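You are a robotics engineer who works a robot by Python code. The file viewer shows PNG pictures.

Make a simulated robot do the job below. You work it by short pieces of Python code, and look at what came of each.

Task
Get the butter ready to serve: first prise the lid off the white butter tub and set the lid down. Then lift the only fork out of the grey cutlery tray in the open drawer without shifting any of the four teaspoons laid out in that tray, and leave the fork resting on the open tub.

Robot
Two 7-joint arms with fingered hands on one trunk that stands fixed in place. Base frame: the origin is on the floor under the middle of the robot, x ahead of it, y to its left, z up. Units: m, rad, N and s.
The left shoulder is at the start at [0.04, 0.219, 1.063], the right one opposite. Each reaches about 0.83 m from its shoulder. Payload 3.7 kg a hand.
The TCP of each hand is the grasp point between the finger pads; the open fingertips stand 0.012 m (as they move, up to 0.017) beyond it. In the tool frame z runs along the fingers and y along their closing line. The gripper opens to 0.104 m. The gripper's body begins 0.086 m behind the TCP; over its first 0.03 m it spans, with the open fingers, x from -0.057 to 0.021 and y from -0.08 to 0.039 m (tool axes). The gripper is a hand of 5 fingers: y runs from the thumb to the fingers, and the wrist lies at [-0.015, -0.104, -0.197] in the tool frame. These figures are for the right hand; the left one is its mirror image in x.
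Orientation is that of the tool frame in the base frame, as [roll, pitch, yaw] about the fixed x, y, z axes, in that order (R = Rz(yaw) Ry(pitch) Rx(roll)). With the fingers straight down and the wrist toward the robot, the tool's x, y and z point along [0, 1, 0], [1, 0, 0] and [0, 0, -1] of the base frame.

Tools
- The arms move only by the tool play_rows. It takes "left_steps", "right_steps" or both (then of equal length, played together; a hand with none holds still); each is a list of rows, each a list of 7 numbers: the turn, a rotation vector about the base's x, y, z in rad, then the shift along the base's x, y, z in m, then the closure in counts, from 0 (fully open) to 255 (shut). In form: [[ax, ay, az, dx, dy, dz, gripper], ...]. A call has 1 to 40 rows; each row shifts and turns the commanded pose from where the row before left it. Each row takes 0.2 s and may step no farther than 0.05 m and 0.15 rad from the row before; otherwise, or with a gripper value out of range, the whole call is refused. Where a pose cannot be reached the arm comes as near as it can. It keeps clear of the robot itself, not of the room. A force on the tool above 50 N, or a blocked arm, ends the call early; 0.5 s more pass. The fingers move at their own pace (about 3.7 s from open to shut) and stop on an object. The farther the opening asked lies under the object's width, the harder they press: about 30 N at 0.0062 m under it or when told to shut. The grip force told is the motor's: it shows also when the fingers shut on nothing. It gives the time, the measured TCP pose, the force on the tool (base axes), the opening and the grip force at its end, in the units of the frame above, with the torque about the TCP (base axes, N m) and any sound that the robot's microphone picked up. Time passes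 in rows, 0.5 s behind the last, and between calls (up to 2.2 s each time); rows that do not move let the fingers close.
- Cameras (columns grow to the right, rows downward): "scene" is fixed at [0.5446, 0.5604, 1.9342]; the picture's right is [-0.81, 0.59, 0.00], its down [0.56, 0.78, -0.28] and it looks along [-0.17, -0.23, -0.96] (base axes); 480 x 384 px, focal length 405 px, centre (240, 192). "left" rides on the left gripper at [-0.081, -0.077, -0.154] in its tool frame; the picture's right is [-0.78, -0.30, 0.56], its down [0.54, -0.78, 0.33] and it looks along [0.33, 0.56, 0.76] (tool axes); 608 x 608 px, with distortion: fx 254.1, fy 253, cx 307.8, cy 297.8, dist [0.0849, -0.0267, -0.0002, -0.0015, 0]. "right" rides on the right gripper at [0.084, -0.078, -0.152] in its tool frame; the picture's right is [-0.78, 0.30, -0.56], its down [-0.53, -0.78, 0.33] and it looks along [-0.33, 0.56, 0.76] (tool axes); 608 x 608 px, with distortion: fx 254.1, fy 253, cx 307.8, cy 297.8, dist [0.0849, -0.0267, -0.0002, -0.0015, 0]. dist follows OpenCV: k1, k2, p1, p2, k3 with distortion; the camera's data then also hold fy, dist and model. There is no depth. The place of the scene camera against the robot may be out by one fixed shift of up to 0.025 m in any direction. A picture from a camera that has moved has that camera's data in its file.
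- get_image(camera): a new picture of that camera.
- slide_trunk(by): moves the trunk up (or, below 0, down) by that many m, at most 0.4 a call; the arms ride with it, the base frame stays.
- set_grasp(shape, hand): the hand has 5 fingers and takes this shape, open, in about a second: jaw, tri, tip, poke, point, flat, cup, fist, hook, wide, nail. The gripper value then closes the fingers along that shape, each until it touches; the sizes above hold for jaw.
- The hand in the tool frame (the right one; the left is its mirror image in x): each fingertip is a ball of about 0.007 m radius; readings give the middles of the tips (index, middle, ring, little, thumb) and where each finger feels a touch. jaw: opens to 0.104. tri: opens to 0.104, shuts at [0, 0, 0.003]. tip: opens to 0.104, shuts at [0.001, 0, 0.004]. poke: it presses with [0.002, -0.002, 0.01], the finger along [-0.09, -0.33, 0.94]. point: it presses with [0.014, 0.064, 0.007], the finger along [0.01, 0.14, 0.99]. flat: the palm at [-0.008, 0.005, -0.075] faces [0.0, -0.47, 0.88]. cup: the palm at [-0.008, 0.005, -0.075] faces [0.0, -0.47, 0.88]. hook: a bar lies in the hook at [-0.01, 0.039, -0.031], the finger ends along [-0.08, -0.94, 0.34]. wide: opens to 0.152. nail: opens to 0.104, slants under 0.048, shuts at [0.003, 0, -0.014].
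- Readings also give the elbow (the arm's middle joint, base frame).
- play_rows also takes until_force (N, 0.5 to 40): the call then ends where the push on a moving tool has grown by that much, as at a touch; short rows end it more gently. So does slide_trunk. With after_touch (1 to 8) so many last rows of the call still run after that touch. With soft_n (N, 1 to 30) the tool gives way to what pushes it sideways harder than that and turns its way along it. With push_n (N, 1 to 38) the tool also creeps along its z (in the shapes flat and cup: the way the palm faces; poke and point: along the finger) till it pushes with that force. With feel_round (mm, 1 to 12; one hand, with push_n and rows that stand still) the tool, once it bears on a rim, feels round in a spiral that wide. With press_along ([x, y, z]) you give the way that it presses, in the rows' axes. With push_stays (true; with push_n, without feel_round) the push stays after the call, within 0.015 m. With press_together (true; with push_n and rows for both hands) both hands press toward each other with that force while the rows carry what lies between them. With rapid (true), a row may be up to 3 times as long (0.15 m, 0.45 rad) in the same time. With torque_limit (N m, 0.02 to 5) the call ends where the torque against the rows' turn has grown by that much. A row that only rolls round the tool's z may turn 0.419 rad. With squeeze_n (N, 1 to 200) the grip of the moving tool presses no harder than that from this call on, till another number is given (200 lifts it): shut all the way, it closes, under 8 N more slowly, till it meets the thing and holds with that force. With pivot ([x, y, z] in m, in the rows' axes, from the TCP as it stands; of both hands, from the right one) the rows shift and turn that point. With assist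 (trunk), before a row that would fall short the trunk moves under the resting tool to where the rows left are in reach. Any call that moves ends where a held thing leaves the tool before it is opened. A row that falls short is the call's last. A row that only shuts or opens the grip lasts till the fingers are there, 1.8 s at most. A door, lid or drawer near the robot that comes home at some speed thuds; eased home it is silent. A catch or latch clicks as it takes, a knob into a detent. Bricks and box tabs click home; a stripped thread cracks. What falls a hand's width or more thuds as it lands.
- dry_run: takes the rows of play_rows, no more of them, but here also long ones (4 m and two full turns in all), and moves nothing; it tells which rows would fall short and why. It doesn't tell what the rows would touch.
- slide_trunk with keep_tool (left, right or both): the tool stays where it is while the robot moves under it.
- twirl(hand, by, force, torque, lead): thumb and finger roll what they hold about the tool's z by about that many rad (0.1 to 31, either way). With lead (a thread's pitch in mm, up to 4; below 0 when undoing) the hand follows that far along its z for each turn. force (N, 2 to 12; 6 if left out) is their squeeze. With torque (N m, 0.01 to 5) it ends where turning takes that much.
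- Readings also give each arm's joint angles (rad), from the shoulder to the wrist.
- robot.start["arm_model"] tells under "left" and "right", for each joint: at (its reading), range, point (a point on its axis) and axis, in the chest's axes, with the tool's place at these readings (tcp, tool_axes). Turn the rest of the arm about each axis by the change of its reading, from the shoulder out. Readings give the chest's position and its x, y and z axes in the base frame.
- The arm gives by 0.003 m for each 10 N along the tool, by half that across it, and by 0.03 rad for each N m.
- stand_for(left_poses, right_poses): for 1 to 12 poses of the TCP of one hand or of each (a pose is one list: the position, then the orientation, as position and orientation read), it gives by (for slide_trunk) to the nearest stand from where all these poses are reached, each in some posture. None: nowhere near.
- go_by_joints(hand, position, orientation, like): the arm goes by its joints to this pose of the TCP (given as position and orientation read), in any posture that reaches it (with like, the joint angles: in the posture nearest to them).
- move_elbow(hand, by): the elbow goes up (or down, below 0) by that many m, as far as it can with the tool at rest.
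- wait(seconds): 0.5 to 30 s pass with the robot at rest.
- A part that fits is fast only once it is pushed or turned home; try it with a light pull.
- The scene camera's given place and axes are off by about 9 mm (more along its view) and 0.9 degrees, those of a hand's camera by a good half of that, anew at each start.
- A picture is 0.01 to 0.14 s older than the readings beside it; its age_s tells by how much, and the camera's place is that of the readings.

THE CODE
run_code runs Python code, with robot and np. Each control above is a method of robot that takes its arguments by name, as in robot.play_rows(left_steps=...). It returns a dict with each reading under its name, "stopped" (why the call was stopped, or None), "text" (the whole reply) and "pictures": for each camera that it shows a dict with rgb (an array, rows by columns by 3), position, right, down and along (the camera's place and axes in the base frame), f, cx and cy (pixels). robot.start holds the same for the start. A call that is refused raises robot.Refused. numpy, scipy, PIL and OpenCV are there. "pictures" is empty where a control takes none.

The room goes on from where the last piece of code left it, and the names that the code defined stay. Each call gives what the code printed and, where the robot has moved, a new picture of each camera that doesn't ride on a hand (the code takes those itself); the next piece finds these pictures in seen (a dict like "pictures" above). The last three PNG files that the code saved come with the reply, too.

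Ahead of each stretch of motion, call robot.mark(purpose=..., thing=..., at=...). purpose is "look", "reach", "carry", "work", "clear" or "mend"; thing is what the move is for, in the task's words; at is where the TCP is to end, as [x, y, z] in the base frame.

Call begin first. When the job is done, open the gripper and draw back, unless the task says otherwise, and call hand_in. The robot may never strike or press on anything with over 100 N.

Request:
begin()

```text
The code runs in /workdir/runs/start0.
t: 0.0
left_position: [0.3192, 0.3965, 1.1604]
left_orientation: [-3.141, 0.003, 1.572]
left_ft_force: [-0.4, 0.4, -0.1]
left_moment: [0.04, 0.01, -0.01]
left_opening: 0.1036
left_grasp_force: 0.1
left_shape: jaw
left_fingertips: [[-0.0066, 0.0585, 0.0023], [0.0113, 0.0587, 0.0042], [0.0282, 0.0605, 0.0004], [0.0429, 0.0576, -0.0189], [-0.0001, -0.0586, 0.0027]]
left_joint angles: [0.552, 2.152, 0.094, 1.883, 2.122, -1.388, 0.316]
left_elbow: [-0.0338, 0.4806, 1.2237]
right_position: [0.357, 0.0451, 1.1496]
right_orientation: [-3.141, 0.002, 1.572]
right_ft_force: [-0.2, -0.3, -0.1]
right_moment: [0.0, -0.02, -0.03]
right_opening: 0.1036
right_grasp_force: 0.0
right_shape: jaw
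right_fingertips: [[0.0057, 0.0571, 0.0022], [-0.0103, 0.059, 0.0036], [-0.0277, 0.0592, -0.0002], [-0.0424, 0.0571, -0.0191], [0.0002, -0.0586, 0.0016]]
right_joint angles: [2.438, 0.199, -1.501, 1.7, -1.339, 1.653, -1.621]
right_elbow: [0.2392, -0.2614, 1.3034]
trunk travel left (down, up): [-0.3, 0.171]
chest position: [0.0004, 0.0035, 1.0623]
chest axes: [[1.0, -0.0002, 0.0], [0.0002, 1.0, -0.0019], [0.0, 0.0019, 1.0]]
at 0 s; pictures: scene
```

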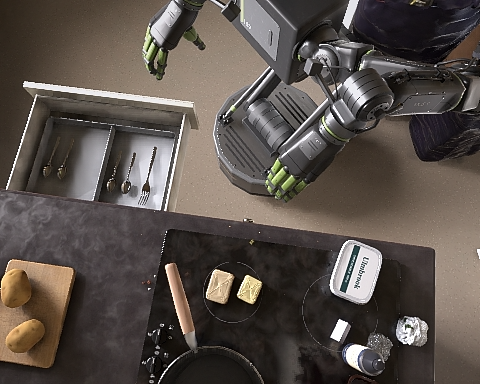

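```python
from PIL import Image
import cv2, json
print(robot.start.keys())
print(robot.start['arm_model'])
P={}
for c in ['scene','left','right']:
    r=robot.get_image(camera=c)
    p=r['pictures'][c]; P[c]=p
    print(c,{k:v for k,v in p.items() if k!='rgb'})
    im=Image.fromarray(p['rgb'])
    if c=='scene': im=im.resize((1440,1152),Image.LANCZOS)
    else: im=im.resize((1000,1000),Image.LANCZOS)
    im.save(c+'.png')
```

```text
dict_keys(['stopped', 'text', 't', 'left_position', 'left_orientation', 'left_ft_force', 'left_moment', 'left_opening', 'left_grasp_force', 'left_shape', 'left_fingertips', 'left_joint angles', 'left_elbow', 'right_position', 'right_orientation', 'right_ft_force', 'right_moment', 'right_opening', 'right_grasp_force', 'right_shape', 'right_fingertips', 'right_joint angles', 'right_elbow', 'trunk travel left (down, up)', 'chest position', 'chest axes', 'pictures', 'arm_model'])
{'left': {'at': [0.55187, 2.15269, 0.09355, 1.88338, 2.12284, -1.38666, 0.31556], 'range': [[-1.15192, 2.96706], [-0.40143, 2.56563], [-2.56563, 2.56563], [0.03491, 2.51327], [-2.86234, 2.86234], [-2.00713, 2.00713], [-3.00197, 3.00197]], 'point': [[0.0401, 0.1486, 0.0009], [0.0401, 0.2171, 0.001], [0.0126, 0.2965, 0.0457], [-0.0352, 0.4808, 0.1617], [0.0445, 0.4676, 0.2132], [0.2151, 0.4066, 0.2959], [0.2482, 0.4067, 0.252]], 'axis': [[0.0, -1.0, -0.0019], [0.8516, -0.001, 0.5242], [0.2881, -0.8345, -0.4696], [0.5156, 0.5485, -0.6583], [-0.8564, 0.3066, -0.4154], [-0.2482, -0.95, -0.1893], [-0.6018, -0.0019, 0.7986]], 'slides': [False, False, False, False, False, False, False], 'tcp': [0.3195, 0.3921, 0.0986], 'tool_axes': [[0.0003, 1.0, 0.0027], [1.0, -0.0003, 0.0], [0.0, 0.0027, -1.0]]}, 'right': {'at': [2.43875, 0.19862, -1.50116, 1.70013, -1.33919, 1.65265, -1.62211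], 'range': [[-1.15192, 2.96706], [-0.40143, 2.56563], [-2.56563, 2.56563], [0.03491, 2.51327], [-2.86234, 2.86234], [-2.00713, 2.00713], [-3.00197, 3.00197]], 'point': [[0.0401, -0.1526, 0.0003], [0.0401, -0.2212, 0.0002], [0.1004, -0.2401, 0.0713], [0.2426, -0.2647, 0.2412], [0.2546, -0.1728, 0.2658], [0.2529, 0.0253, 0.2855], [0.286, 0.0254, 0.2416]], 'axis': [[0.0, -1.0, -0.0019], [0.763, 0.0012, -0.6465], [0.6337, -0.1988, 0.7476], [-0.77, -0.0694, 0.6343], [-0.0082, 0.9951, 0.0989], [-0.7977, 0.0532, -0.6007], [0.6017, 0.0021, -0.7987]], 'slides': [False, False, False, False, False, False, False], 'tcp': [0.3573, 0.0408, 0.0883], 'tool_axes': [[0.0003, 1.0, 0.0028], [1.0, -0.0003, -0.0002], [-0.0002, 0.0028, -1.0]]}}
scene {'position': array([0.5446, 0.5604, 1.9342]), 'right': array([-0.8083,  0.5888,  0.    ]), 'down': array([ 0.5646,  0.7751, -0.2836]), 'along': array([-0.167 , -0.2293, -0.9589]), 'f': 404.7, 'cx': 240.0, 'cy': 192.0, 'age_s': 0.046}
left {'position': array([0.2424, 0.3155, 1.3153]), 'right': array([-0.2961, -0.7776, -0.5547]), 'down': array([-0.7758,  0.5346, -0.3352]), 'along': array([ 0.5572,  0.3311, -0.7615]), 'f': 254.1, 'cx': 307.8, 'cy': 297.8, 'fy': 253.0, 'dist': array([ 0.0849, -0.0267, -0.0002, -0.0015,  0.    ]), 'model': 'radial', 'age_s': 0.034}
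right {'position': array([0.2774, 0.1284, 1.3025]), 'right': array([ 0.2969, -0.7757,  0.5569]), 'down': array([-0.7778, -0.5347, -0.3302]), 'along': array([ 0.554 , -0.3351, -0.7622]), 'f': 254.1, 'cx': 307.8, 'cy': 297.8, 'fy': 253.0, 'dist': array([ 0.0849, -0.0267, -0.0002, -0.0015,  0.    ]), 'model': 'radial', 'age_s': 0.043}
at 0 s; pictures: scene.png, left.png, right.png
```

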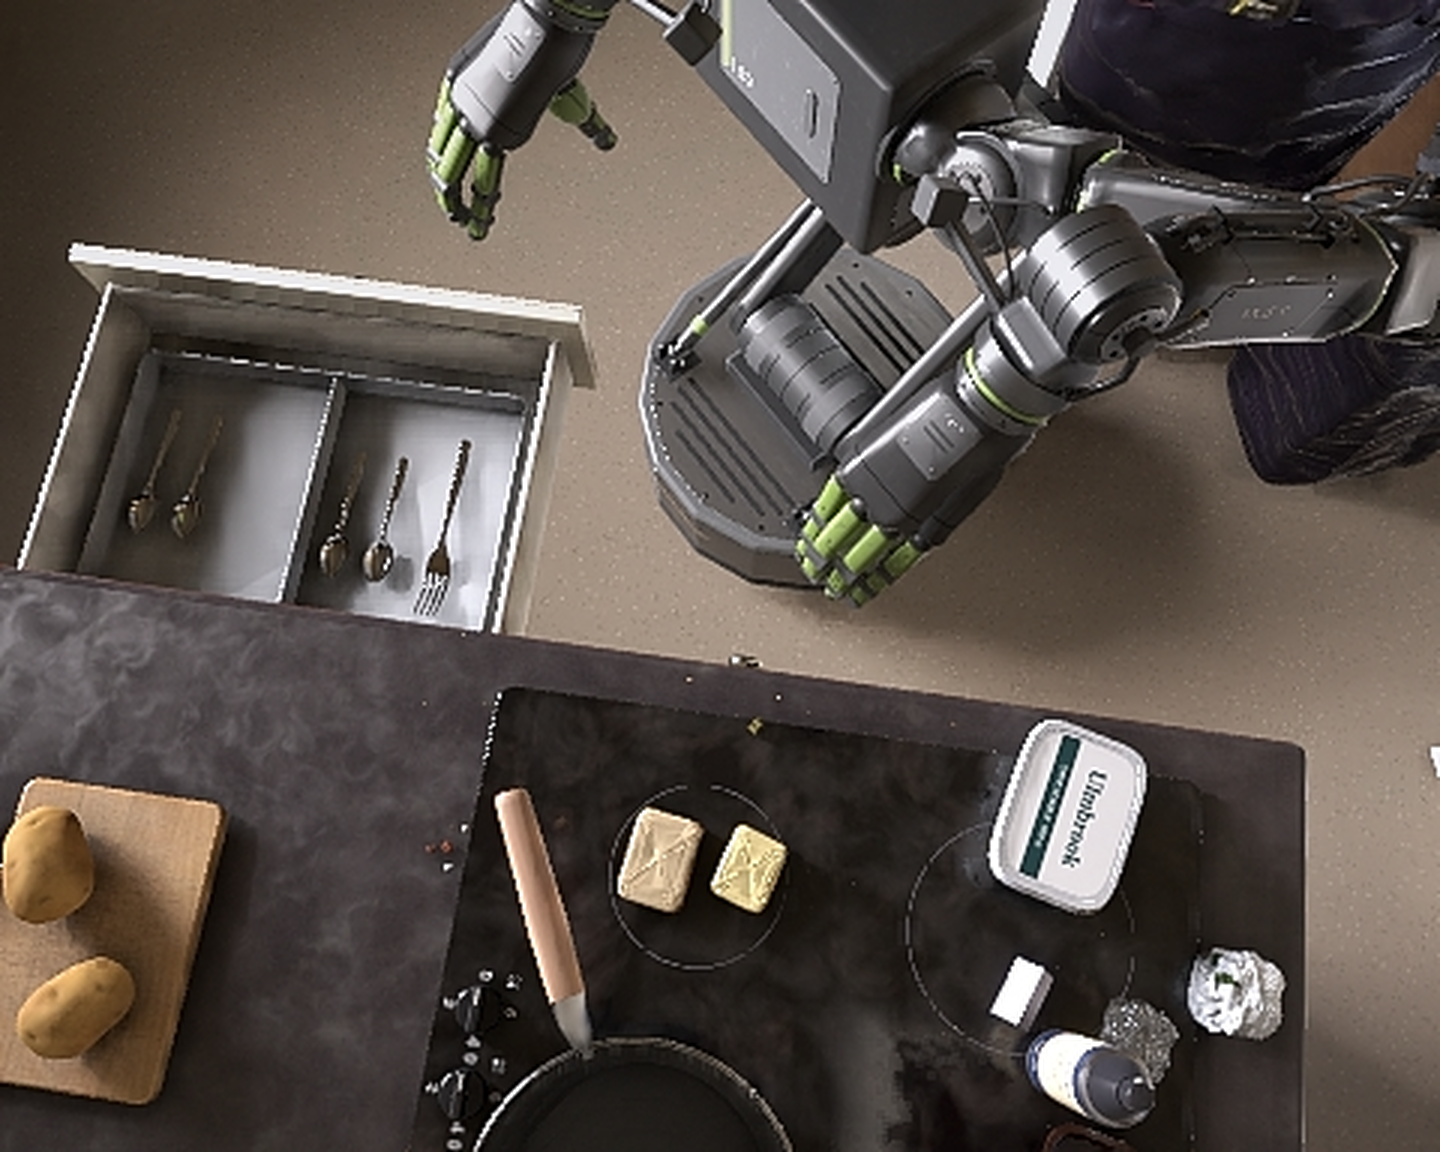

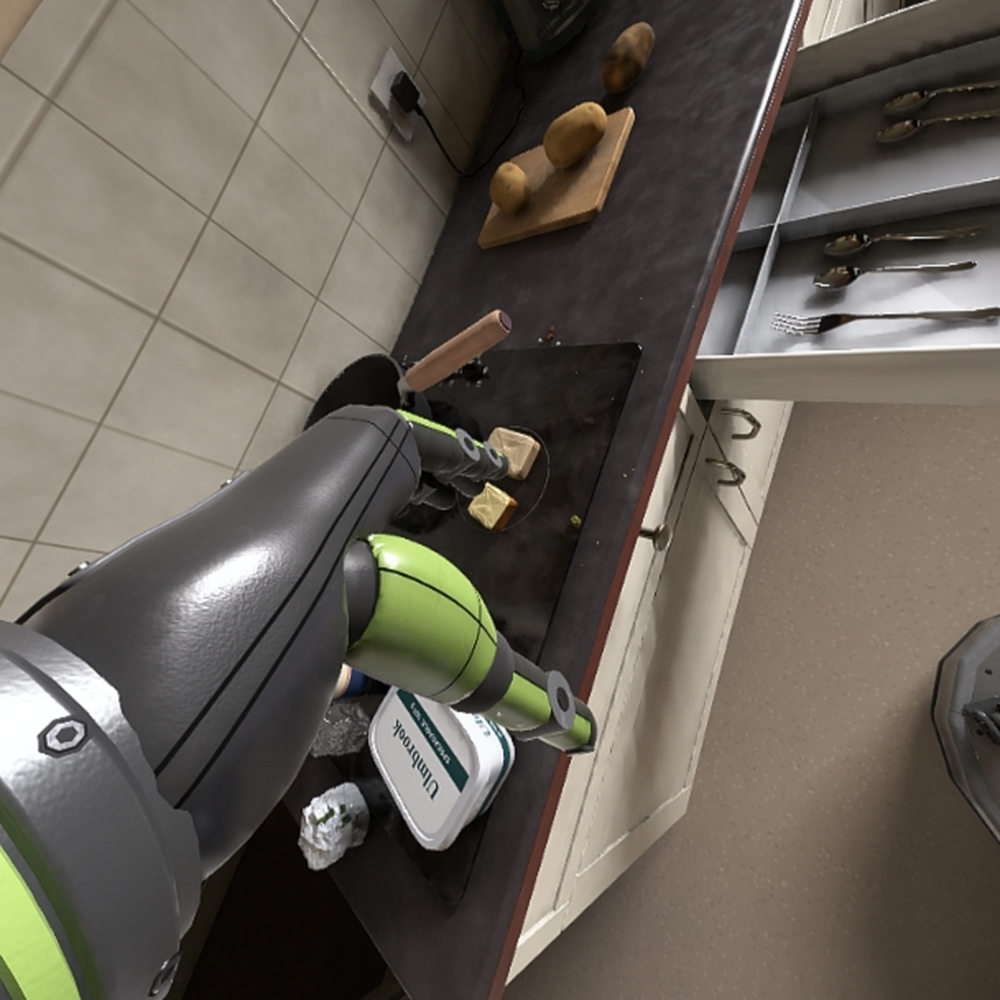

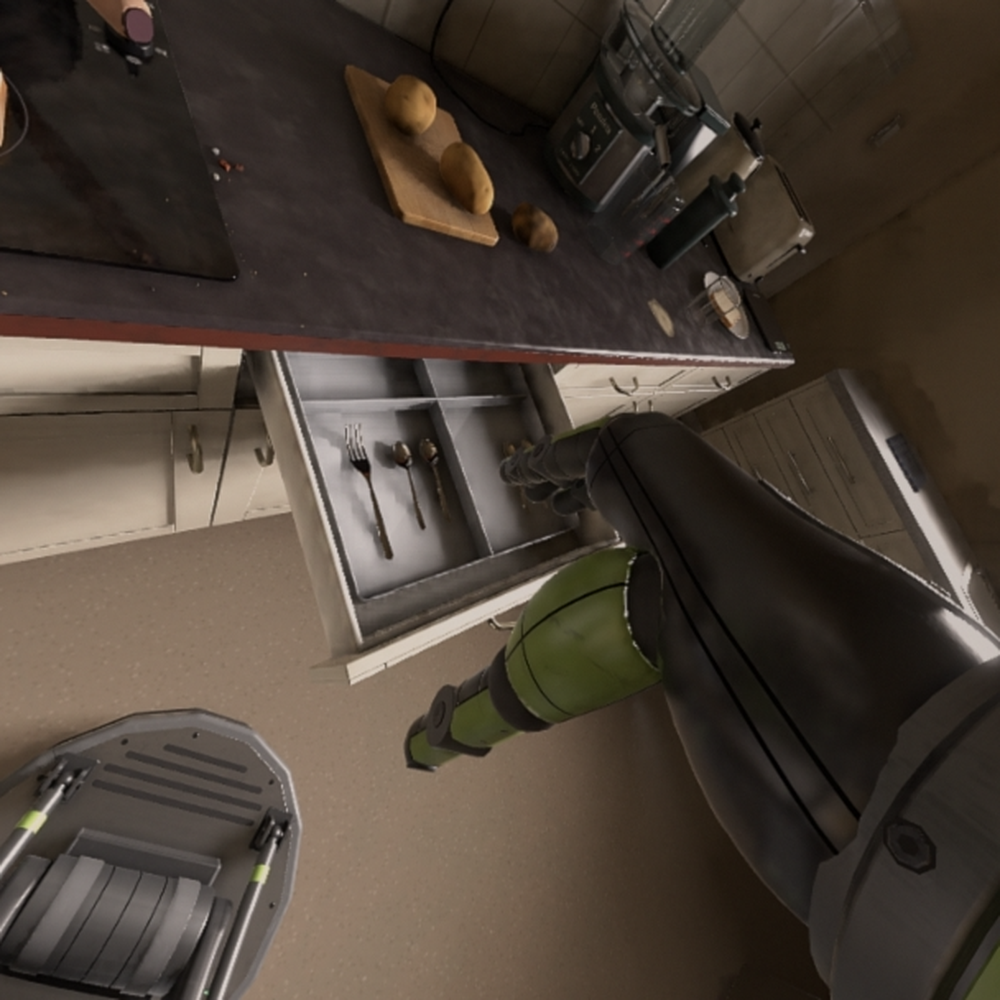

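```python
from scipy.spatial.transform import Rotation as Rot
from PIL import ImageDraw
def Kd(p):
    K=np.array([[p['f'],0,p['cx']],[0,p.get('fy',p['f']),p['cy']],[0,0,1.]])
    d=np.array(p.get('dist',np.zeros(5)),float)
    return K,d
def Rc(p): return np.array([p['right'],p['down'],p['along']],float).T
def ray(p,uv):
    K,d=Kd(p)
    n=cv2.undistortPointsIter(np.array([[uv]],float),K,d,None,None,(cv2.TERM_CRITERIA_COUNT|cv2.TERM_CRITERIA_EPS,100,1e-9))[0,0]
    v=Rc(p)@np.array([n[0],n[1],1.]); return np.array(p['position'],float),v/np.linalg.norm(v)
def proj(p,X):
    K,d=Kd(p); X=np.atleast_2d(np.array(X,float))
    Xc=(X-p['position'])@Rc(p)
    return cv2.projectPoints(Xc,np.zeros(3),np.zeros(3),K,d)[0][:,0]
def onz(p,uv,z):
    o,v=ray(p,uv); return o+v*(z-o[2])/v[2]
def tri(*obs):
    A=np.zeros((3,3));b=np.zeros(3);rs=[]
    for p,uv in obs:
        o,v=ray(p,uv);M=np.eye(3)-np.outer(v,v);A+=M;b+=M@o;rs.append((o,M))
    X=np.linalg.solve(A,b)
    return X,[float(np.linalg.norm(M@(X-o))) for o,M in rs]
def crop(p,box,name,s=None,grid=10,pts=None,gain=1.0,lines=None):
    x0,y0,x1,y1=box
    if s is None: s=max(1,int(1100/max(x1-x0,y1-y0)))
    a=p['rgb']
    if gain!=1: a=(255*(a/255.)**(1/gain)).astype(np.uint8)
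    im=Image.fromarray(a).crop(box).resize(((x1-x0)*s,(y1-y0)*s),Image.BICUBIC)
    d=ImageDraw.Draw(im)
    f=lambda u,v:((u-x0+.5)*s,(v-y0+.5)*s)
    if grid:
        for u in range((x0//grid+1)*grid,x1,grid):
            X=f(u,0)[0]; d.line([X,0,X,8],fill='yellow'); d.text((X+2,8),str(u),fill='yellow')
            for v in range((y0//grid+1)*grid,y1,grid):
                Y=f(0,v)[1]; d.point([X,Y],fill='cyan'); d.point([X+1,Y],fill='cyan')
        for v in range((y0//grid+1)*grid,y1,grid):
            Y=f(0,v)[1]; d.line([0,Y,8,Y],fill='yellow'); d.text((10,Y-4),str(v),fill='yellow')
    if pts is not None:
        for u,v in pts:
            X,Y=f(u,v); d.ellipse([X-2,Y-2,X+2,Y+2],outline='red')
    if lines is not None:
        for L in lines:
            d.line([f(u,v) for u,v in L],fill='red')
    im.save(name)
np.set_printoptions(precision=4,suppress=True)
P0=dict(P)
crop(P['scene'],(310,225,400,315),'a.png')
crop(P['left'],(210,400,330,530),'b.png')
crop(P['scene'],(80,90,210,230),'c.png')
```

```text
at 0 s; pictures: a.png, b.png, c.png
```

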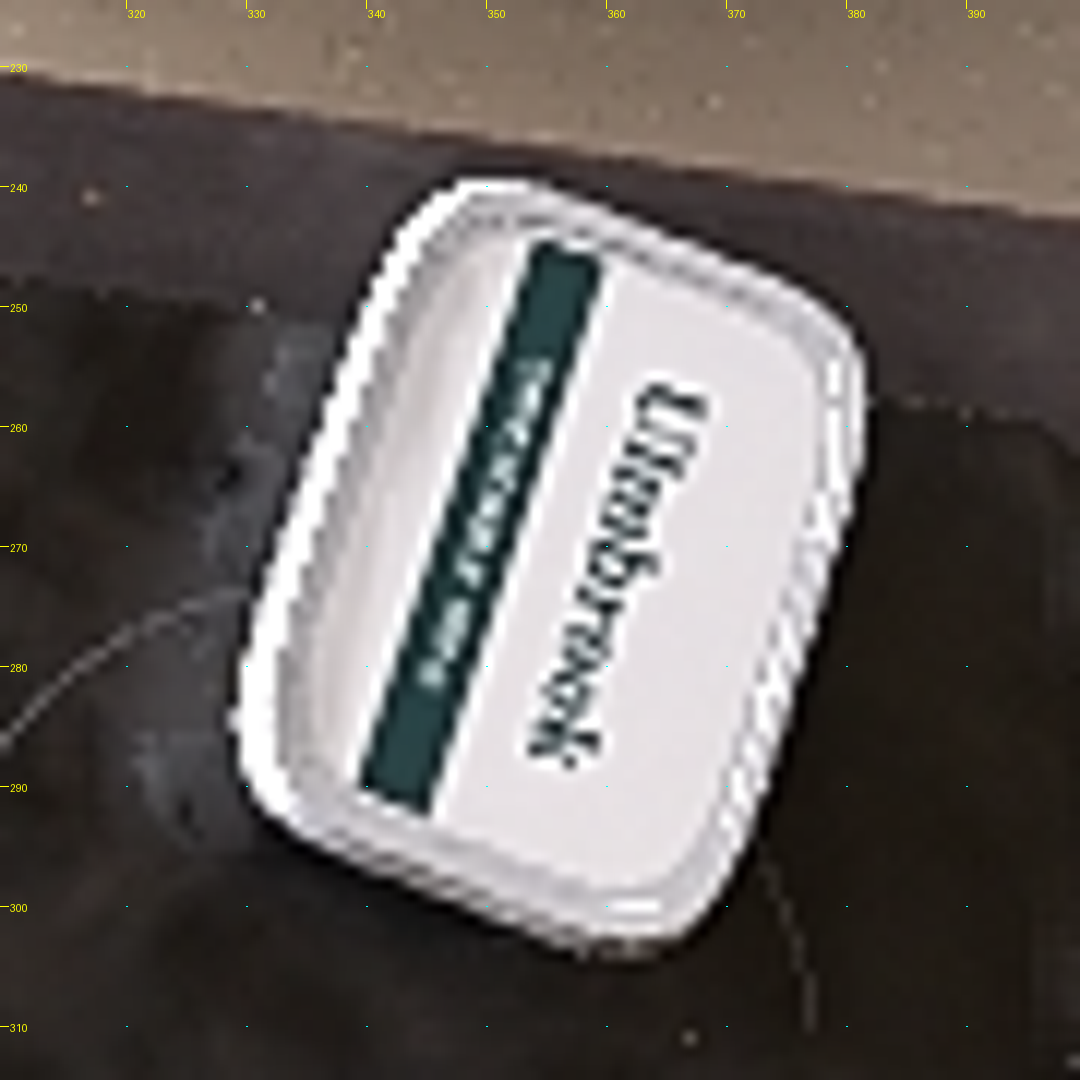

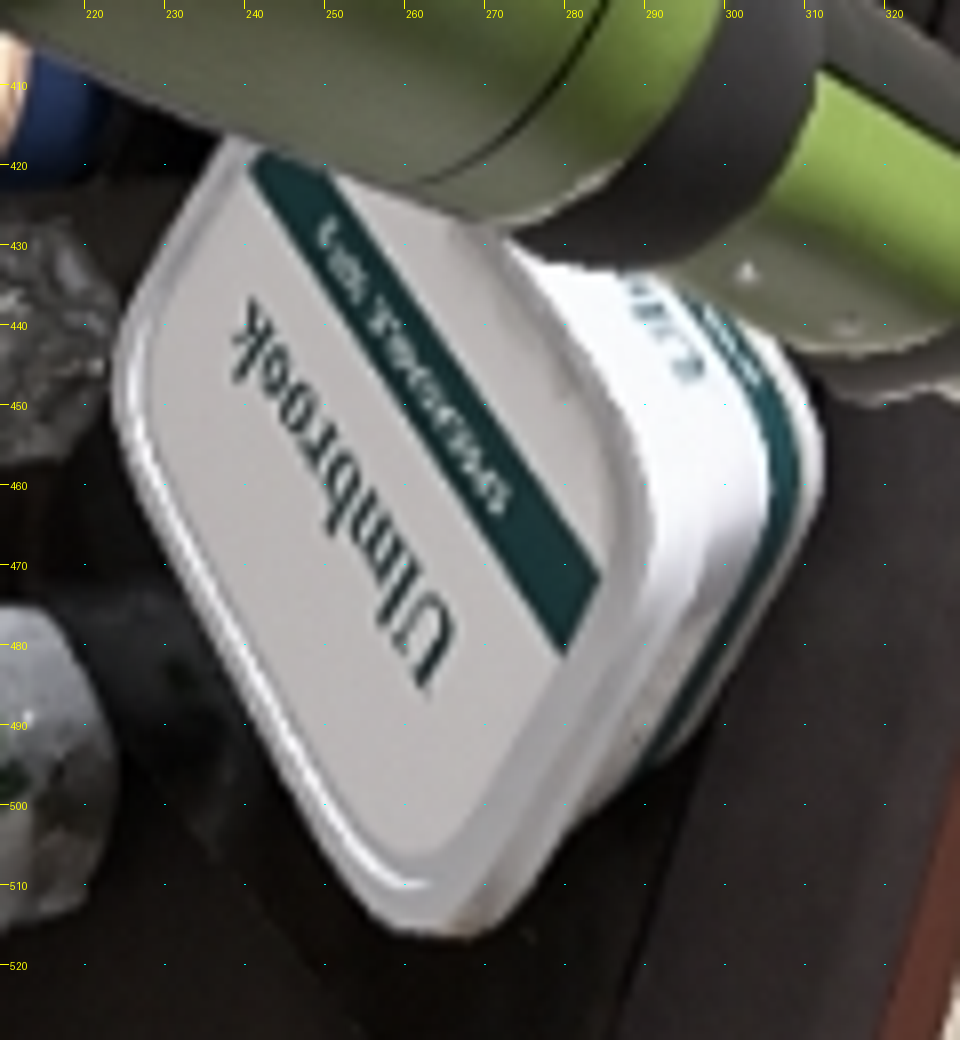

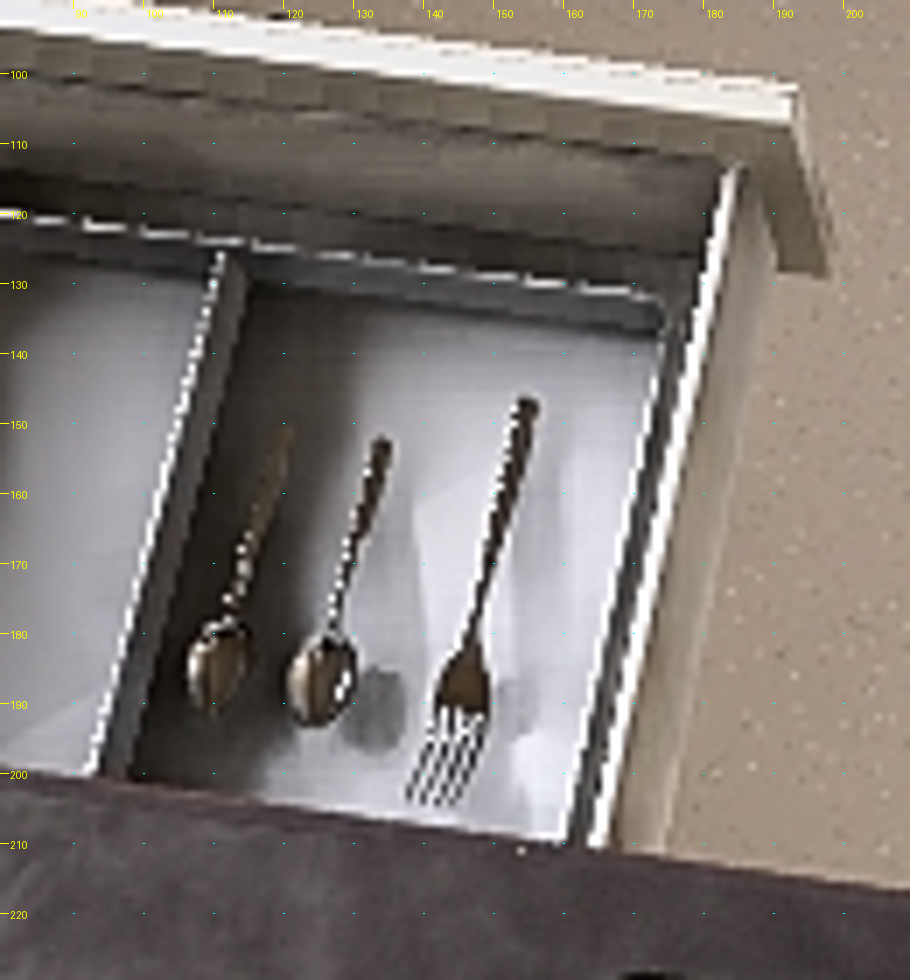

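```python
crop(P['left'],(420,110,608,260),'a.png',gain=1.3)
crop(P['right'],(150,200,330,430),'b.png',gain=1.4)
crop(P['right'],(0,0,200,230),'c.png',gain=1.6)
```

```text
at 0 s; pictures: a.png, b.png, c.png
```

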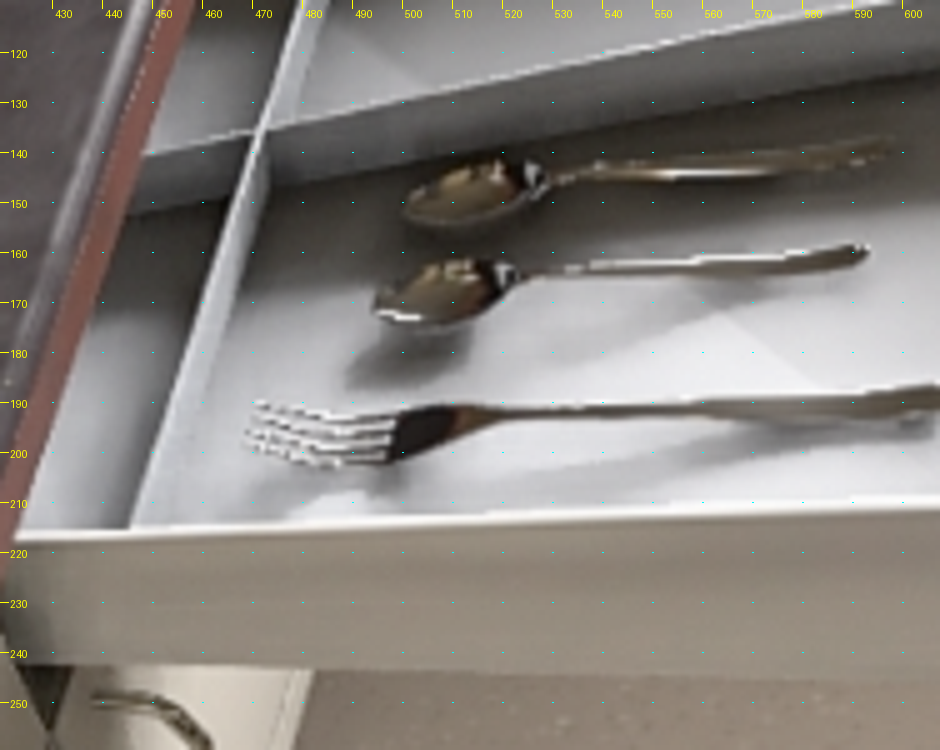

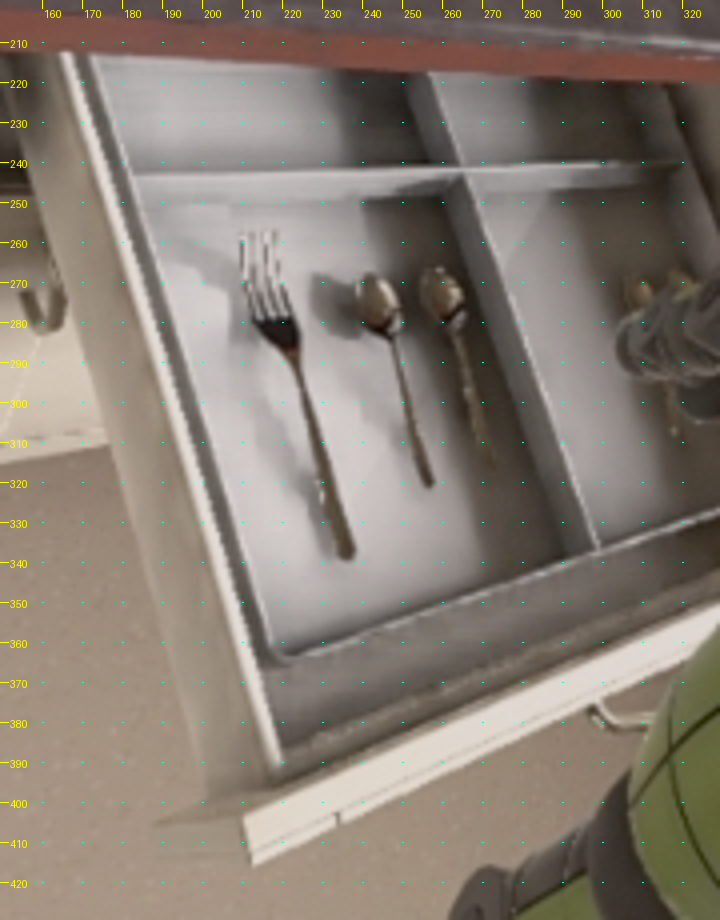

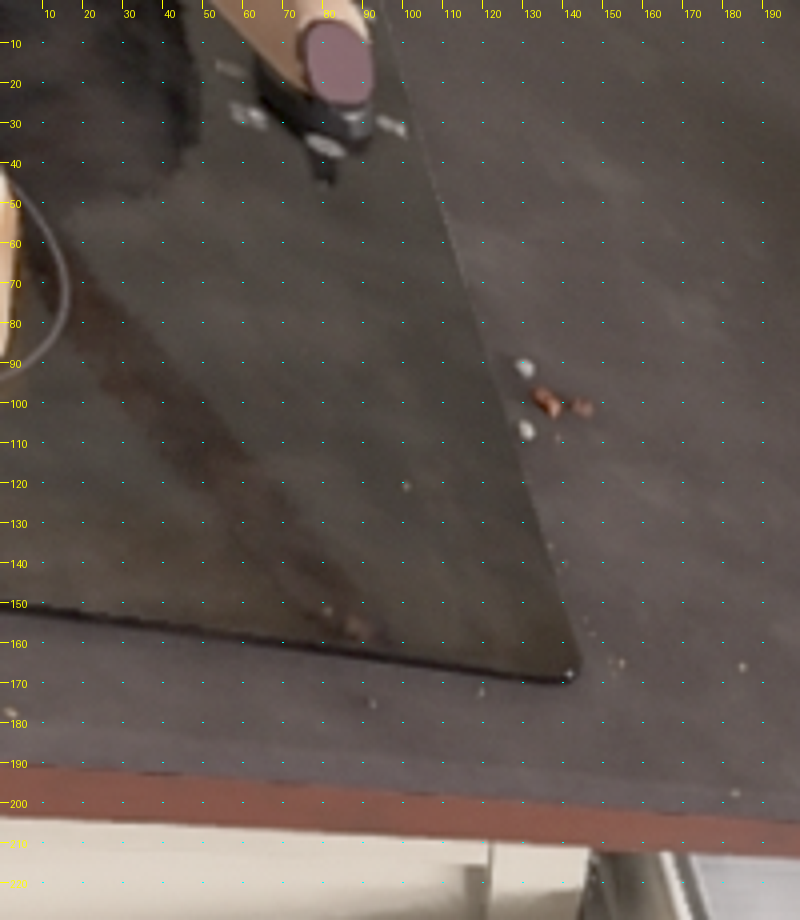

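```python
crop(P['left'],(270,170,440,350),'a.png',gain=1.5)
crop(P['scene'],(130,205,290,320),'b.png',gain=1.5)
crop(P['left'],(160,390,380,608),'c.png',gain=1.8)
```

```text
at 0 s; pictures: a.png, b.png, c.png
```

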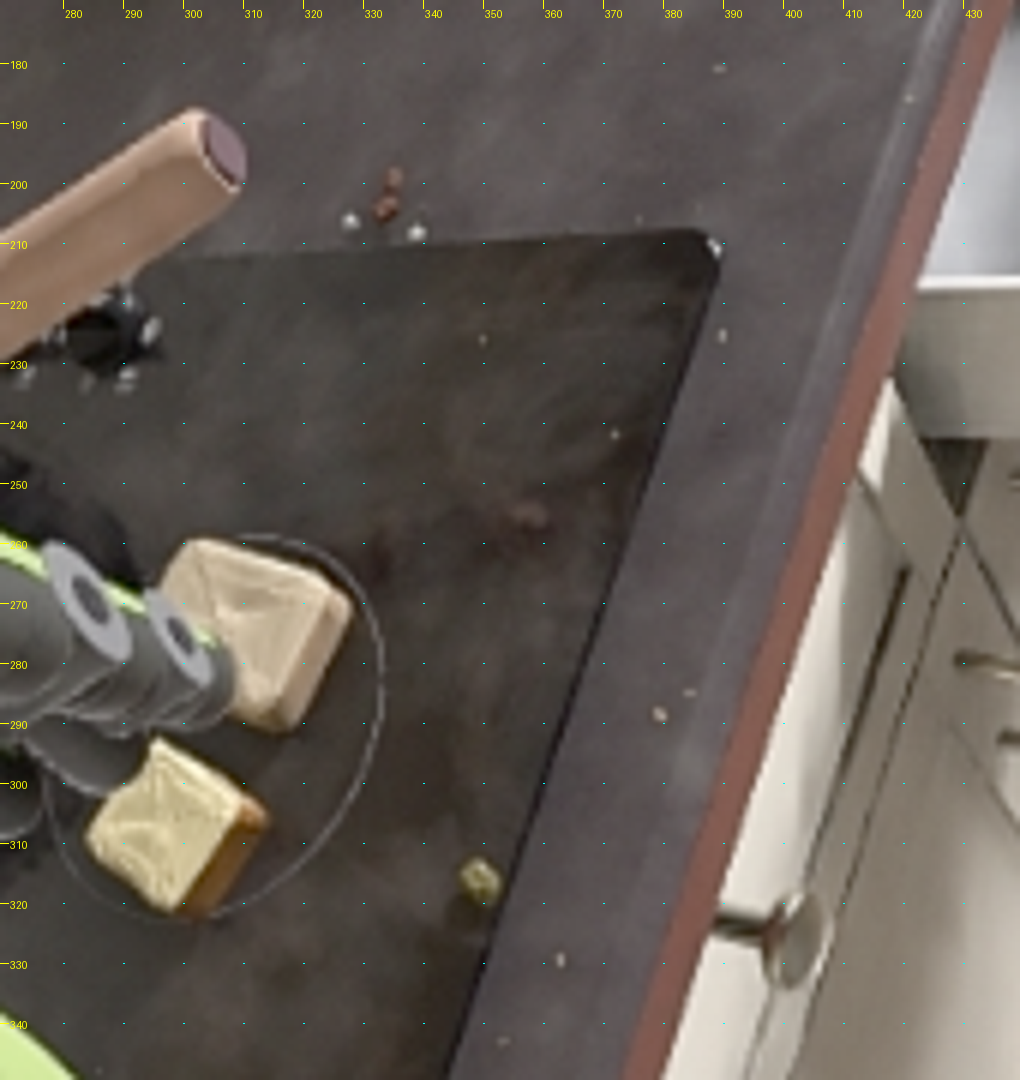

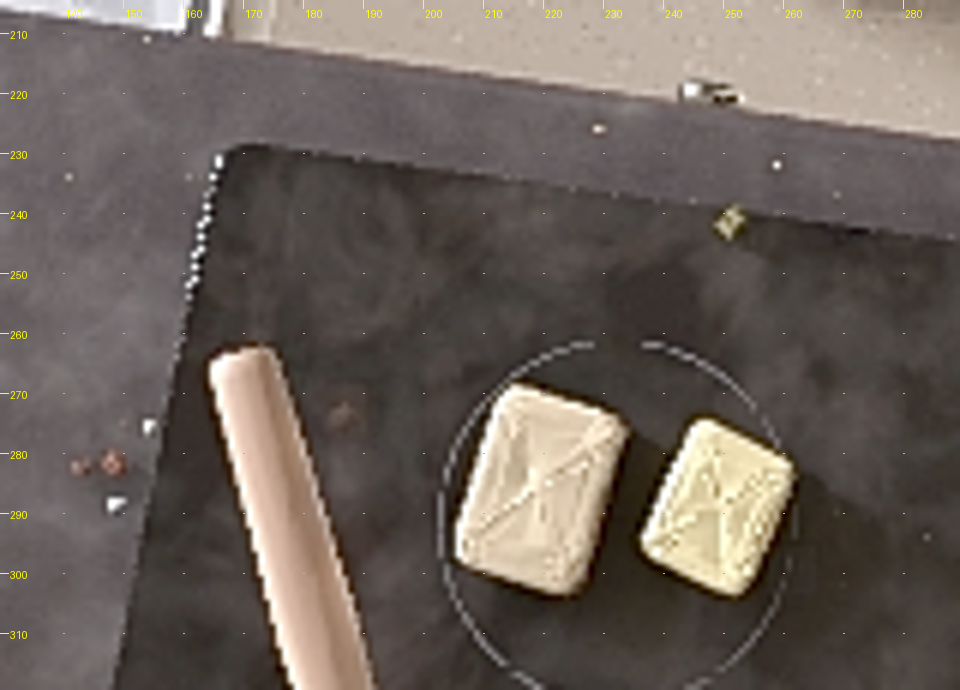

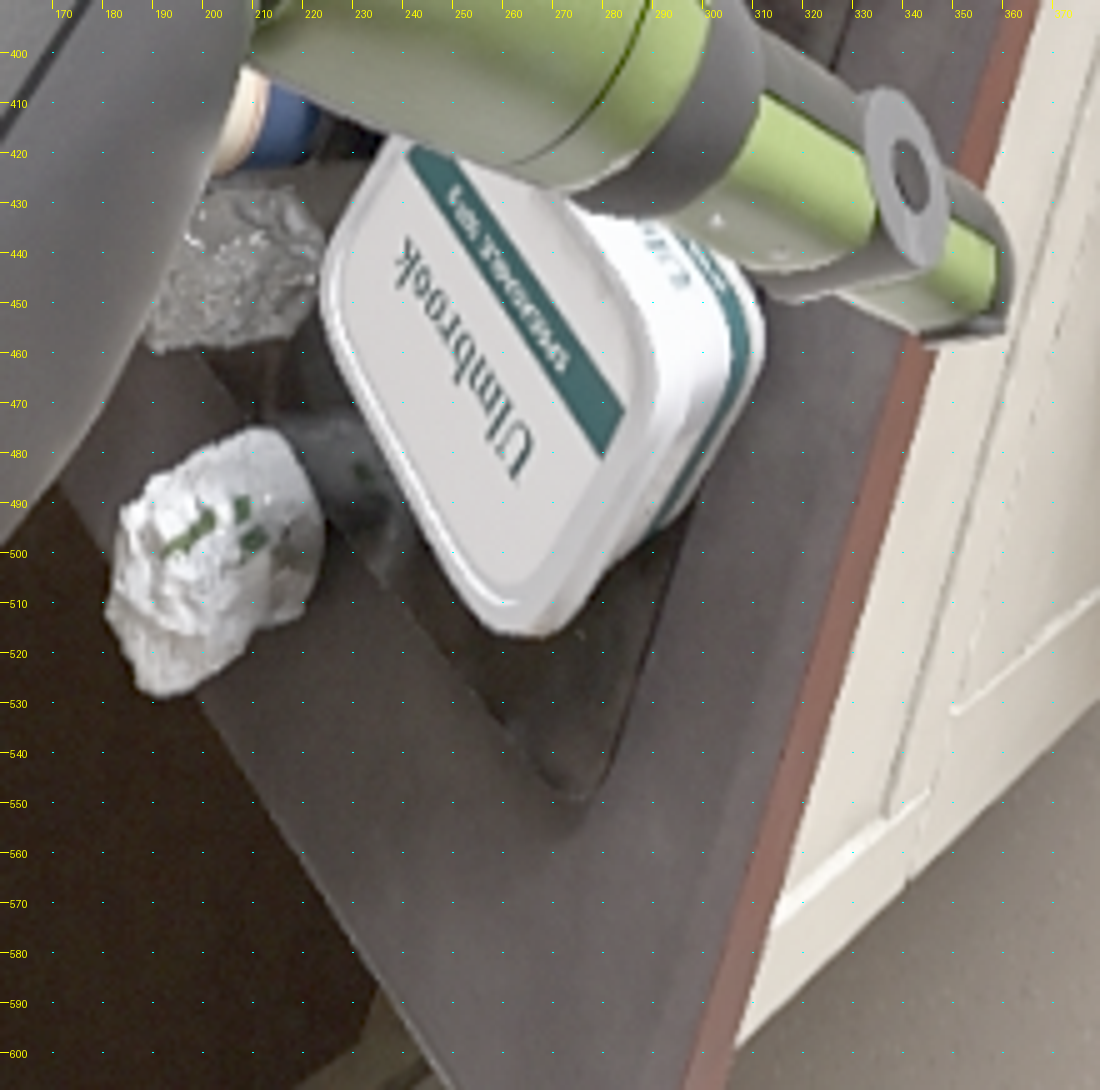

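```python
from scipy.optimize import least_squares
VIEWS={'s0':('scene',P0['scene']),'l0':('left',P0['left']),'r0':('right',P0['right'])}
OBS={
'w1':dict(s0=(154.3,275.7),l0=(339,208),r0=(131.2,106.7)),
'w2':dict(s0=(148.7,288.3),l0=(327.8,206.2),r0=(130.7,91.3)),
'red':dict(s0=(142.7,282.3),l0=(335.2,198.5),r0=(145,101.2)),
'c1':dict(s0=(229.3,225.8),l0=(379.4,288.5),r0=(2,177.3)),
'c2':dict(s0=(259,231.9),l0=(362.9,329.4)),
'c3':dict(s0=(141,233.9),l0=(389.3,180.8),r0=(185,166)),
'c4':dict(s0=(154,210.9),l0=(421,185.9),r0=(183.2,197.6)),
'h1':dict(l0=(350,226),r0=(101,120.8)),
'c5':dict(l0=(390,225.3),r0=(92.8,175.2)),
'h2':dict(l0=(372,241.9),r0=(81.5,152)),
'green':dict(s0=(251.2,241.3),l0=(349.5,316.2)),
'st1':dict(s0=(353.8,244),l0=(284.5,471.7)),
'st2':dict(s0=(360,246.5),l0=(280,481.7)),
'st3':dict(s0=(345.2,292.7),l0=(240.5,420.8)),
'sp_end':dict(s0=(134.3,151.8),l0=(593.5,159.5),r0=(257,321.7)),
'fk_end':dict(s0=(155,146),r0=(236.5,339.5)),
'fk_root':dict(s0=(145.3,190.7),l0=(497.7,197.5),r0=(217.5,278.3)),
'divx':dict(l0=(471.5,135.5),r0=(265.5,241.7)),
'divf':dict(s0=(111.3,124),r0=(299.3,336.7)),
'df1':dict(s0=(193.3,102),r0=(212.5,415.5)),
'df2':dict(s0=(192.3,107.5),r0=(210.3,403.5)),
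}
CAL={c:np.zeros(6) for c in ['scene','left','right']}
def corr(p,c):
    R=Rc(p); U,_,Vt=np.linalg.svd(R); R=U@Vt
    R2=R@Rot.from_rotvec(c[:3]).as_matrix()
    q=dict(p); q['position']=np.array(p['position'])+R@c[3:]
    q['right'],q['down'],q['along']=R2.T
    return q
PLANES=[['c1','c2','c3','c4','c5']]
KNOWN=[]  # (view,uv,X,sigma_px)
def ba(verbose=True):
    names=list(OBS); cams=['scene','left','right']
    X0=[tri(*[(VIEWS[v][1],uv) for v,uv in OBS[n].items()])[0] for n in names]
    x0=np.r_[np.zeros(18),np.ravel(X0)]
    sig=np.r_[[.011]*3,[.013,.013,.016],([.006]*3+[.003,.003,.004])*2]
    def res(x):
        cal={c:x[6*i:6*i+6] for i,c in enumerate(cams)}
        V={k:corr(p,cal[c]) for k,(c,p) in VIEWS.items()}
        X=dict(zip(names,x[18:].reshape(-1,3))); r=[x[:18]/sig]
        for v in V:
            ns=[n for n in names if v in OBS[n]]
            if ns: r.append(((proj(V[v],[X[n] for n in ns])-np.array([OBS[n][v] for n in ns]))/.5).ravel())
        for pl in PLANES:
            z=np.array([X[n][2] for n in pl]); r.append((z-z.mean())/.0007)
        for v,uv,XX,s in KNOWN: r.append((proj(V[v],XX)[0]-uv)/s)
        return np.concatenate(r)
    s=least_squares(res,x0,loss='soft_l1',f_scale=2,x_scale=np.r_[sig,[.005]*(3*len(names))])
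    for i,c in enumerate(cams): CAL[c]=s.x[6*i:6*i+6]
    global V,X3
    V={k:corr(p,CAL[c]) for k,(c,p) in VIEWS.items()}
    X3=dict(zip(names,s.x[18:].reshape(-1,3)))
    if verbose:
        print(CAL,s.cost)
        for n in names: print(n,X3[n],{v:round(float(np.linalg.norm(proj(V[v],X3[n])[0]-uv)),1) for v,uv in OBS[n].items()})
PLANES.append(['st1','st2','st3']);PLANES.append(['divx','divf'])
ba()
def Rof(o): return Rot.from_euler('xyz',o).as_matrix()
S=robot.start
def tips(r,h): return np.array(r[h+'_position'])+np.array(r[h+'_fingertips'])@Rof(r[h+'_orientation']).T
crop(V['l0'],(230,230,400,480),'a.png',pts=proj(V['l0'],tips(S,'left')),gain=1.5)
crop(V['r0'],(220,240,400,490),'b.png',pts=proj(V['r0'],tips(S,'right')),gain=1.7)
crop(V['s0'],(130,10,330,220),'c.png',pts=proj(V['s0'],np.r_[tips(S,'right'),tips(S,'left')]),gain=1.5)
```

```text
{'scene': array([-0.0027,  0.0035,  0.012 , -0.015 , -0.0015,  0.0312]), 'left': array([-0.015 , -0.0153,  0.0043, -0.0001,  0.0045,  0.0028]), 'right': array([-0.003 ,  0.0053, -0.002 ,  0.0045, -0.0013, -0.0015])} 105.21200300575569
w1 [0.6658 0.3576 0.9278] {'s0': 0.2, 'l0': 0.5, 'r0': 0.2}
w2 [0.6921 0.375  0.9283] {'s0': 0.2, 'l0': 0.3, 'r0': 0.1}
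red [0.6956 0.3545 0.9284] {'s0': 0.3, 'l0': 0.6, 'r0': 0.3}
c1 [0.4541 0.3628 0.9231] {'s0': 1.9, 'l0': 3.6, 'r0': 1.4}
c2 [0.4036 0.4238 0.9254] {'s0': 0.5, 'l0': 0.3}
c3 [0.6374 0.2544 0.9253] {'s0': 0.3, 'l0': 0.1, 'r0': 0.2}
c4 [0.5798 0.2243 0.9253] {'s0': 0.2, 'l0': 0.3, 'r0': 0.2}
h1 [0.5983 0.3556 0.9356] {'l0': 0.3, 'r0': 0.2}
c5 [0.5214 0.3135 0.9259] {'l0': 15.7, 'r0': 0.8}
h2 [0.5367 0.3377 0.9334] {'l0': 0.2, 'r0': 0.2}
green [0.4326 0.432  0.9353] {'s0': 0.4, 'l0': 0.3}
st1 [0.2591 0.5824 0.997 ] {'s0': 0.4, 'l0': 0.3}
st2 [0.2513 0.5939 0.9966] {'s0': 0.2, 'l0': 0.2}
st3 [0.3449 0.6504 0.9967] {'s0': 0.2, 'l0': 0.1}
sp_end [ 0.5305 -0.0143  0.772 ] {'s0': 0.3, 'l0': 0.6, 'r0': 0.9}
fk_end [0.47   0.0072 0.7681] {'s0': 0.3, 'r0': 0.2}
fk_root [0.5708 0.1096 0.772 ] {'s0': 0.2, 'l0': 0.1, 'r0': 0.1}
divx [0.7204 0.0645 0.7971] {'l0': 0.2, 'r0': 0.3}
divf [ 0.5388 -0.1178  0.7972] {'s0': 0.2, 'r0': 0.2}
df1 [0.3152 0.0078 0.8702] {'s0': 0.3, 'r0': 0.2}
df2 [0.3282 0.0195 0.8707] {'s0': 0.1, 'r0': 0.0}
at 0 s; pictures: a.png, b.png, c.png
```

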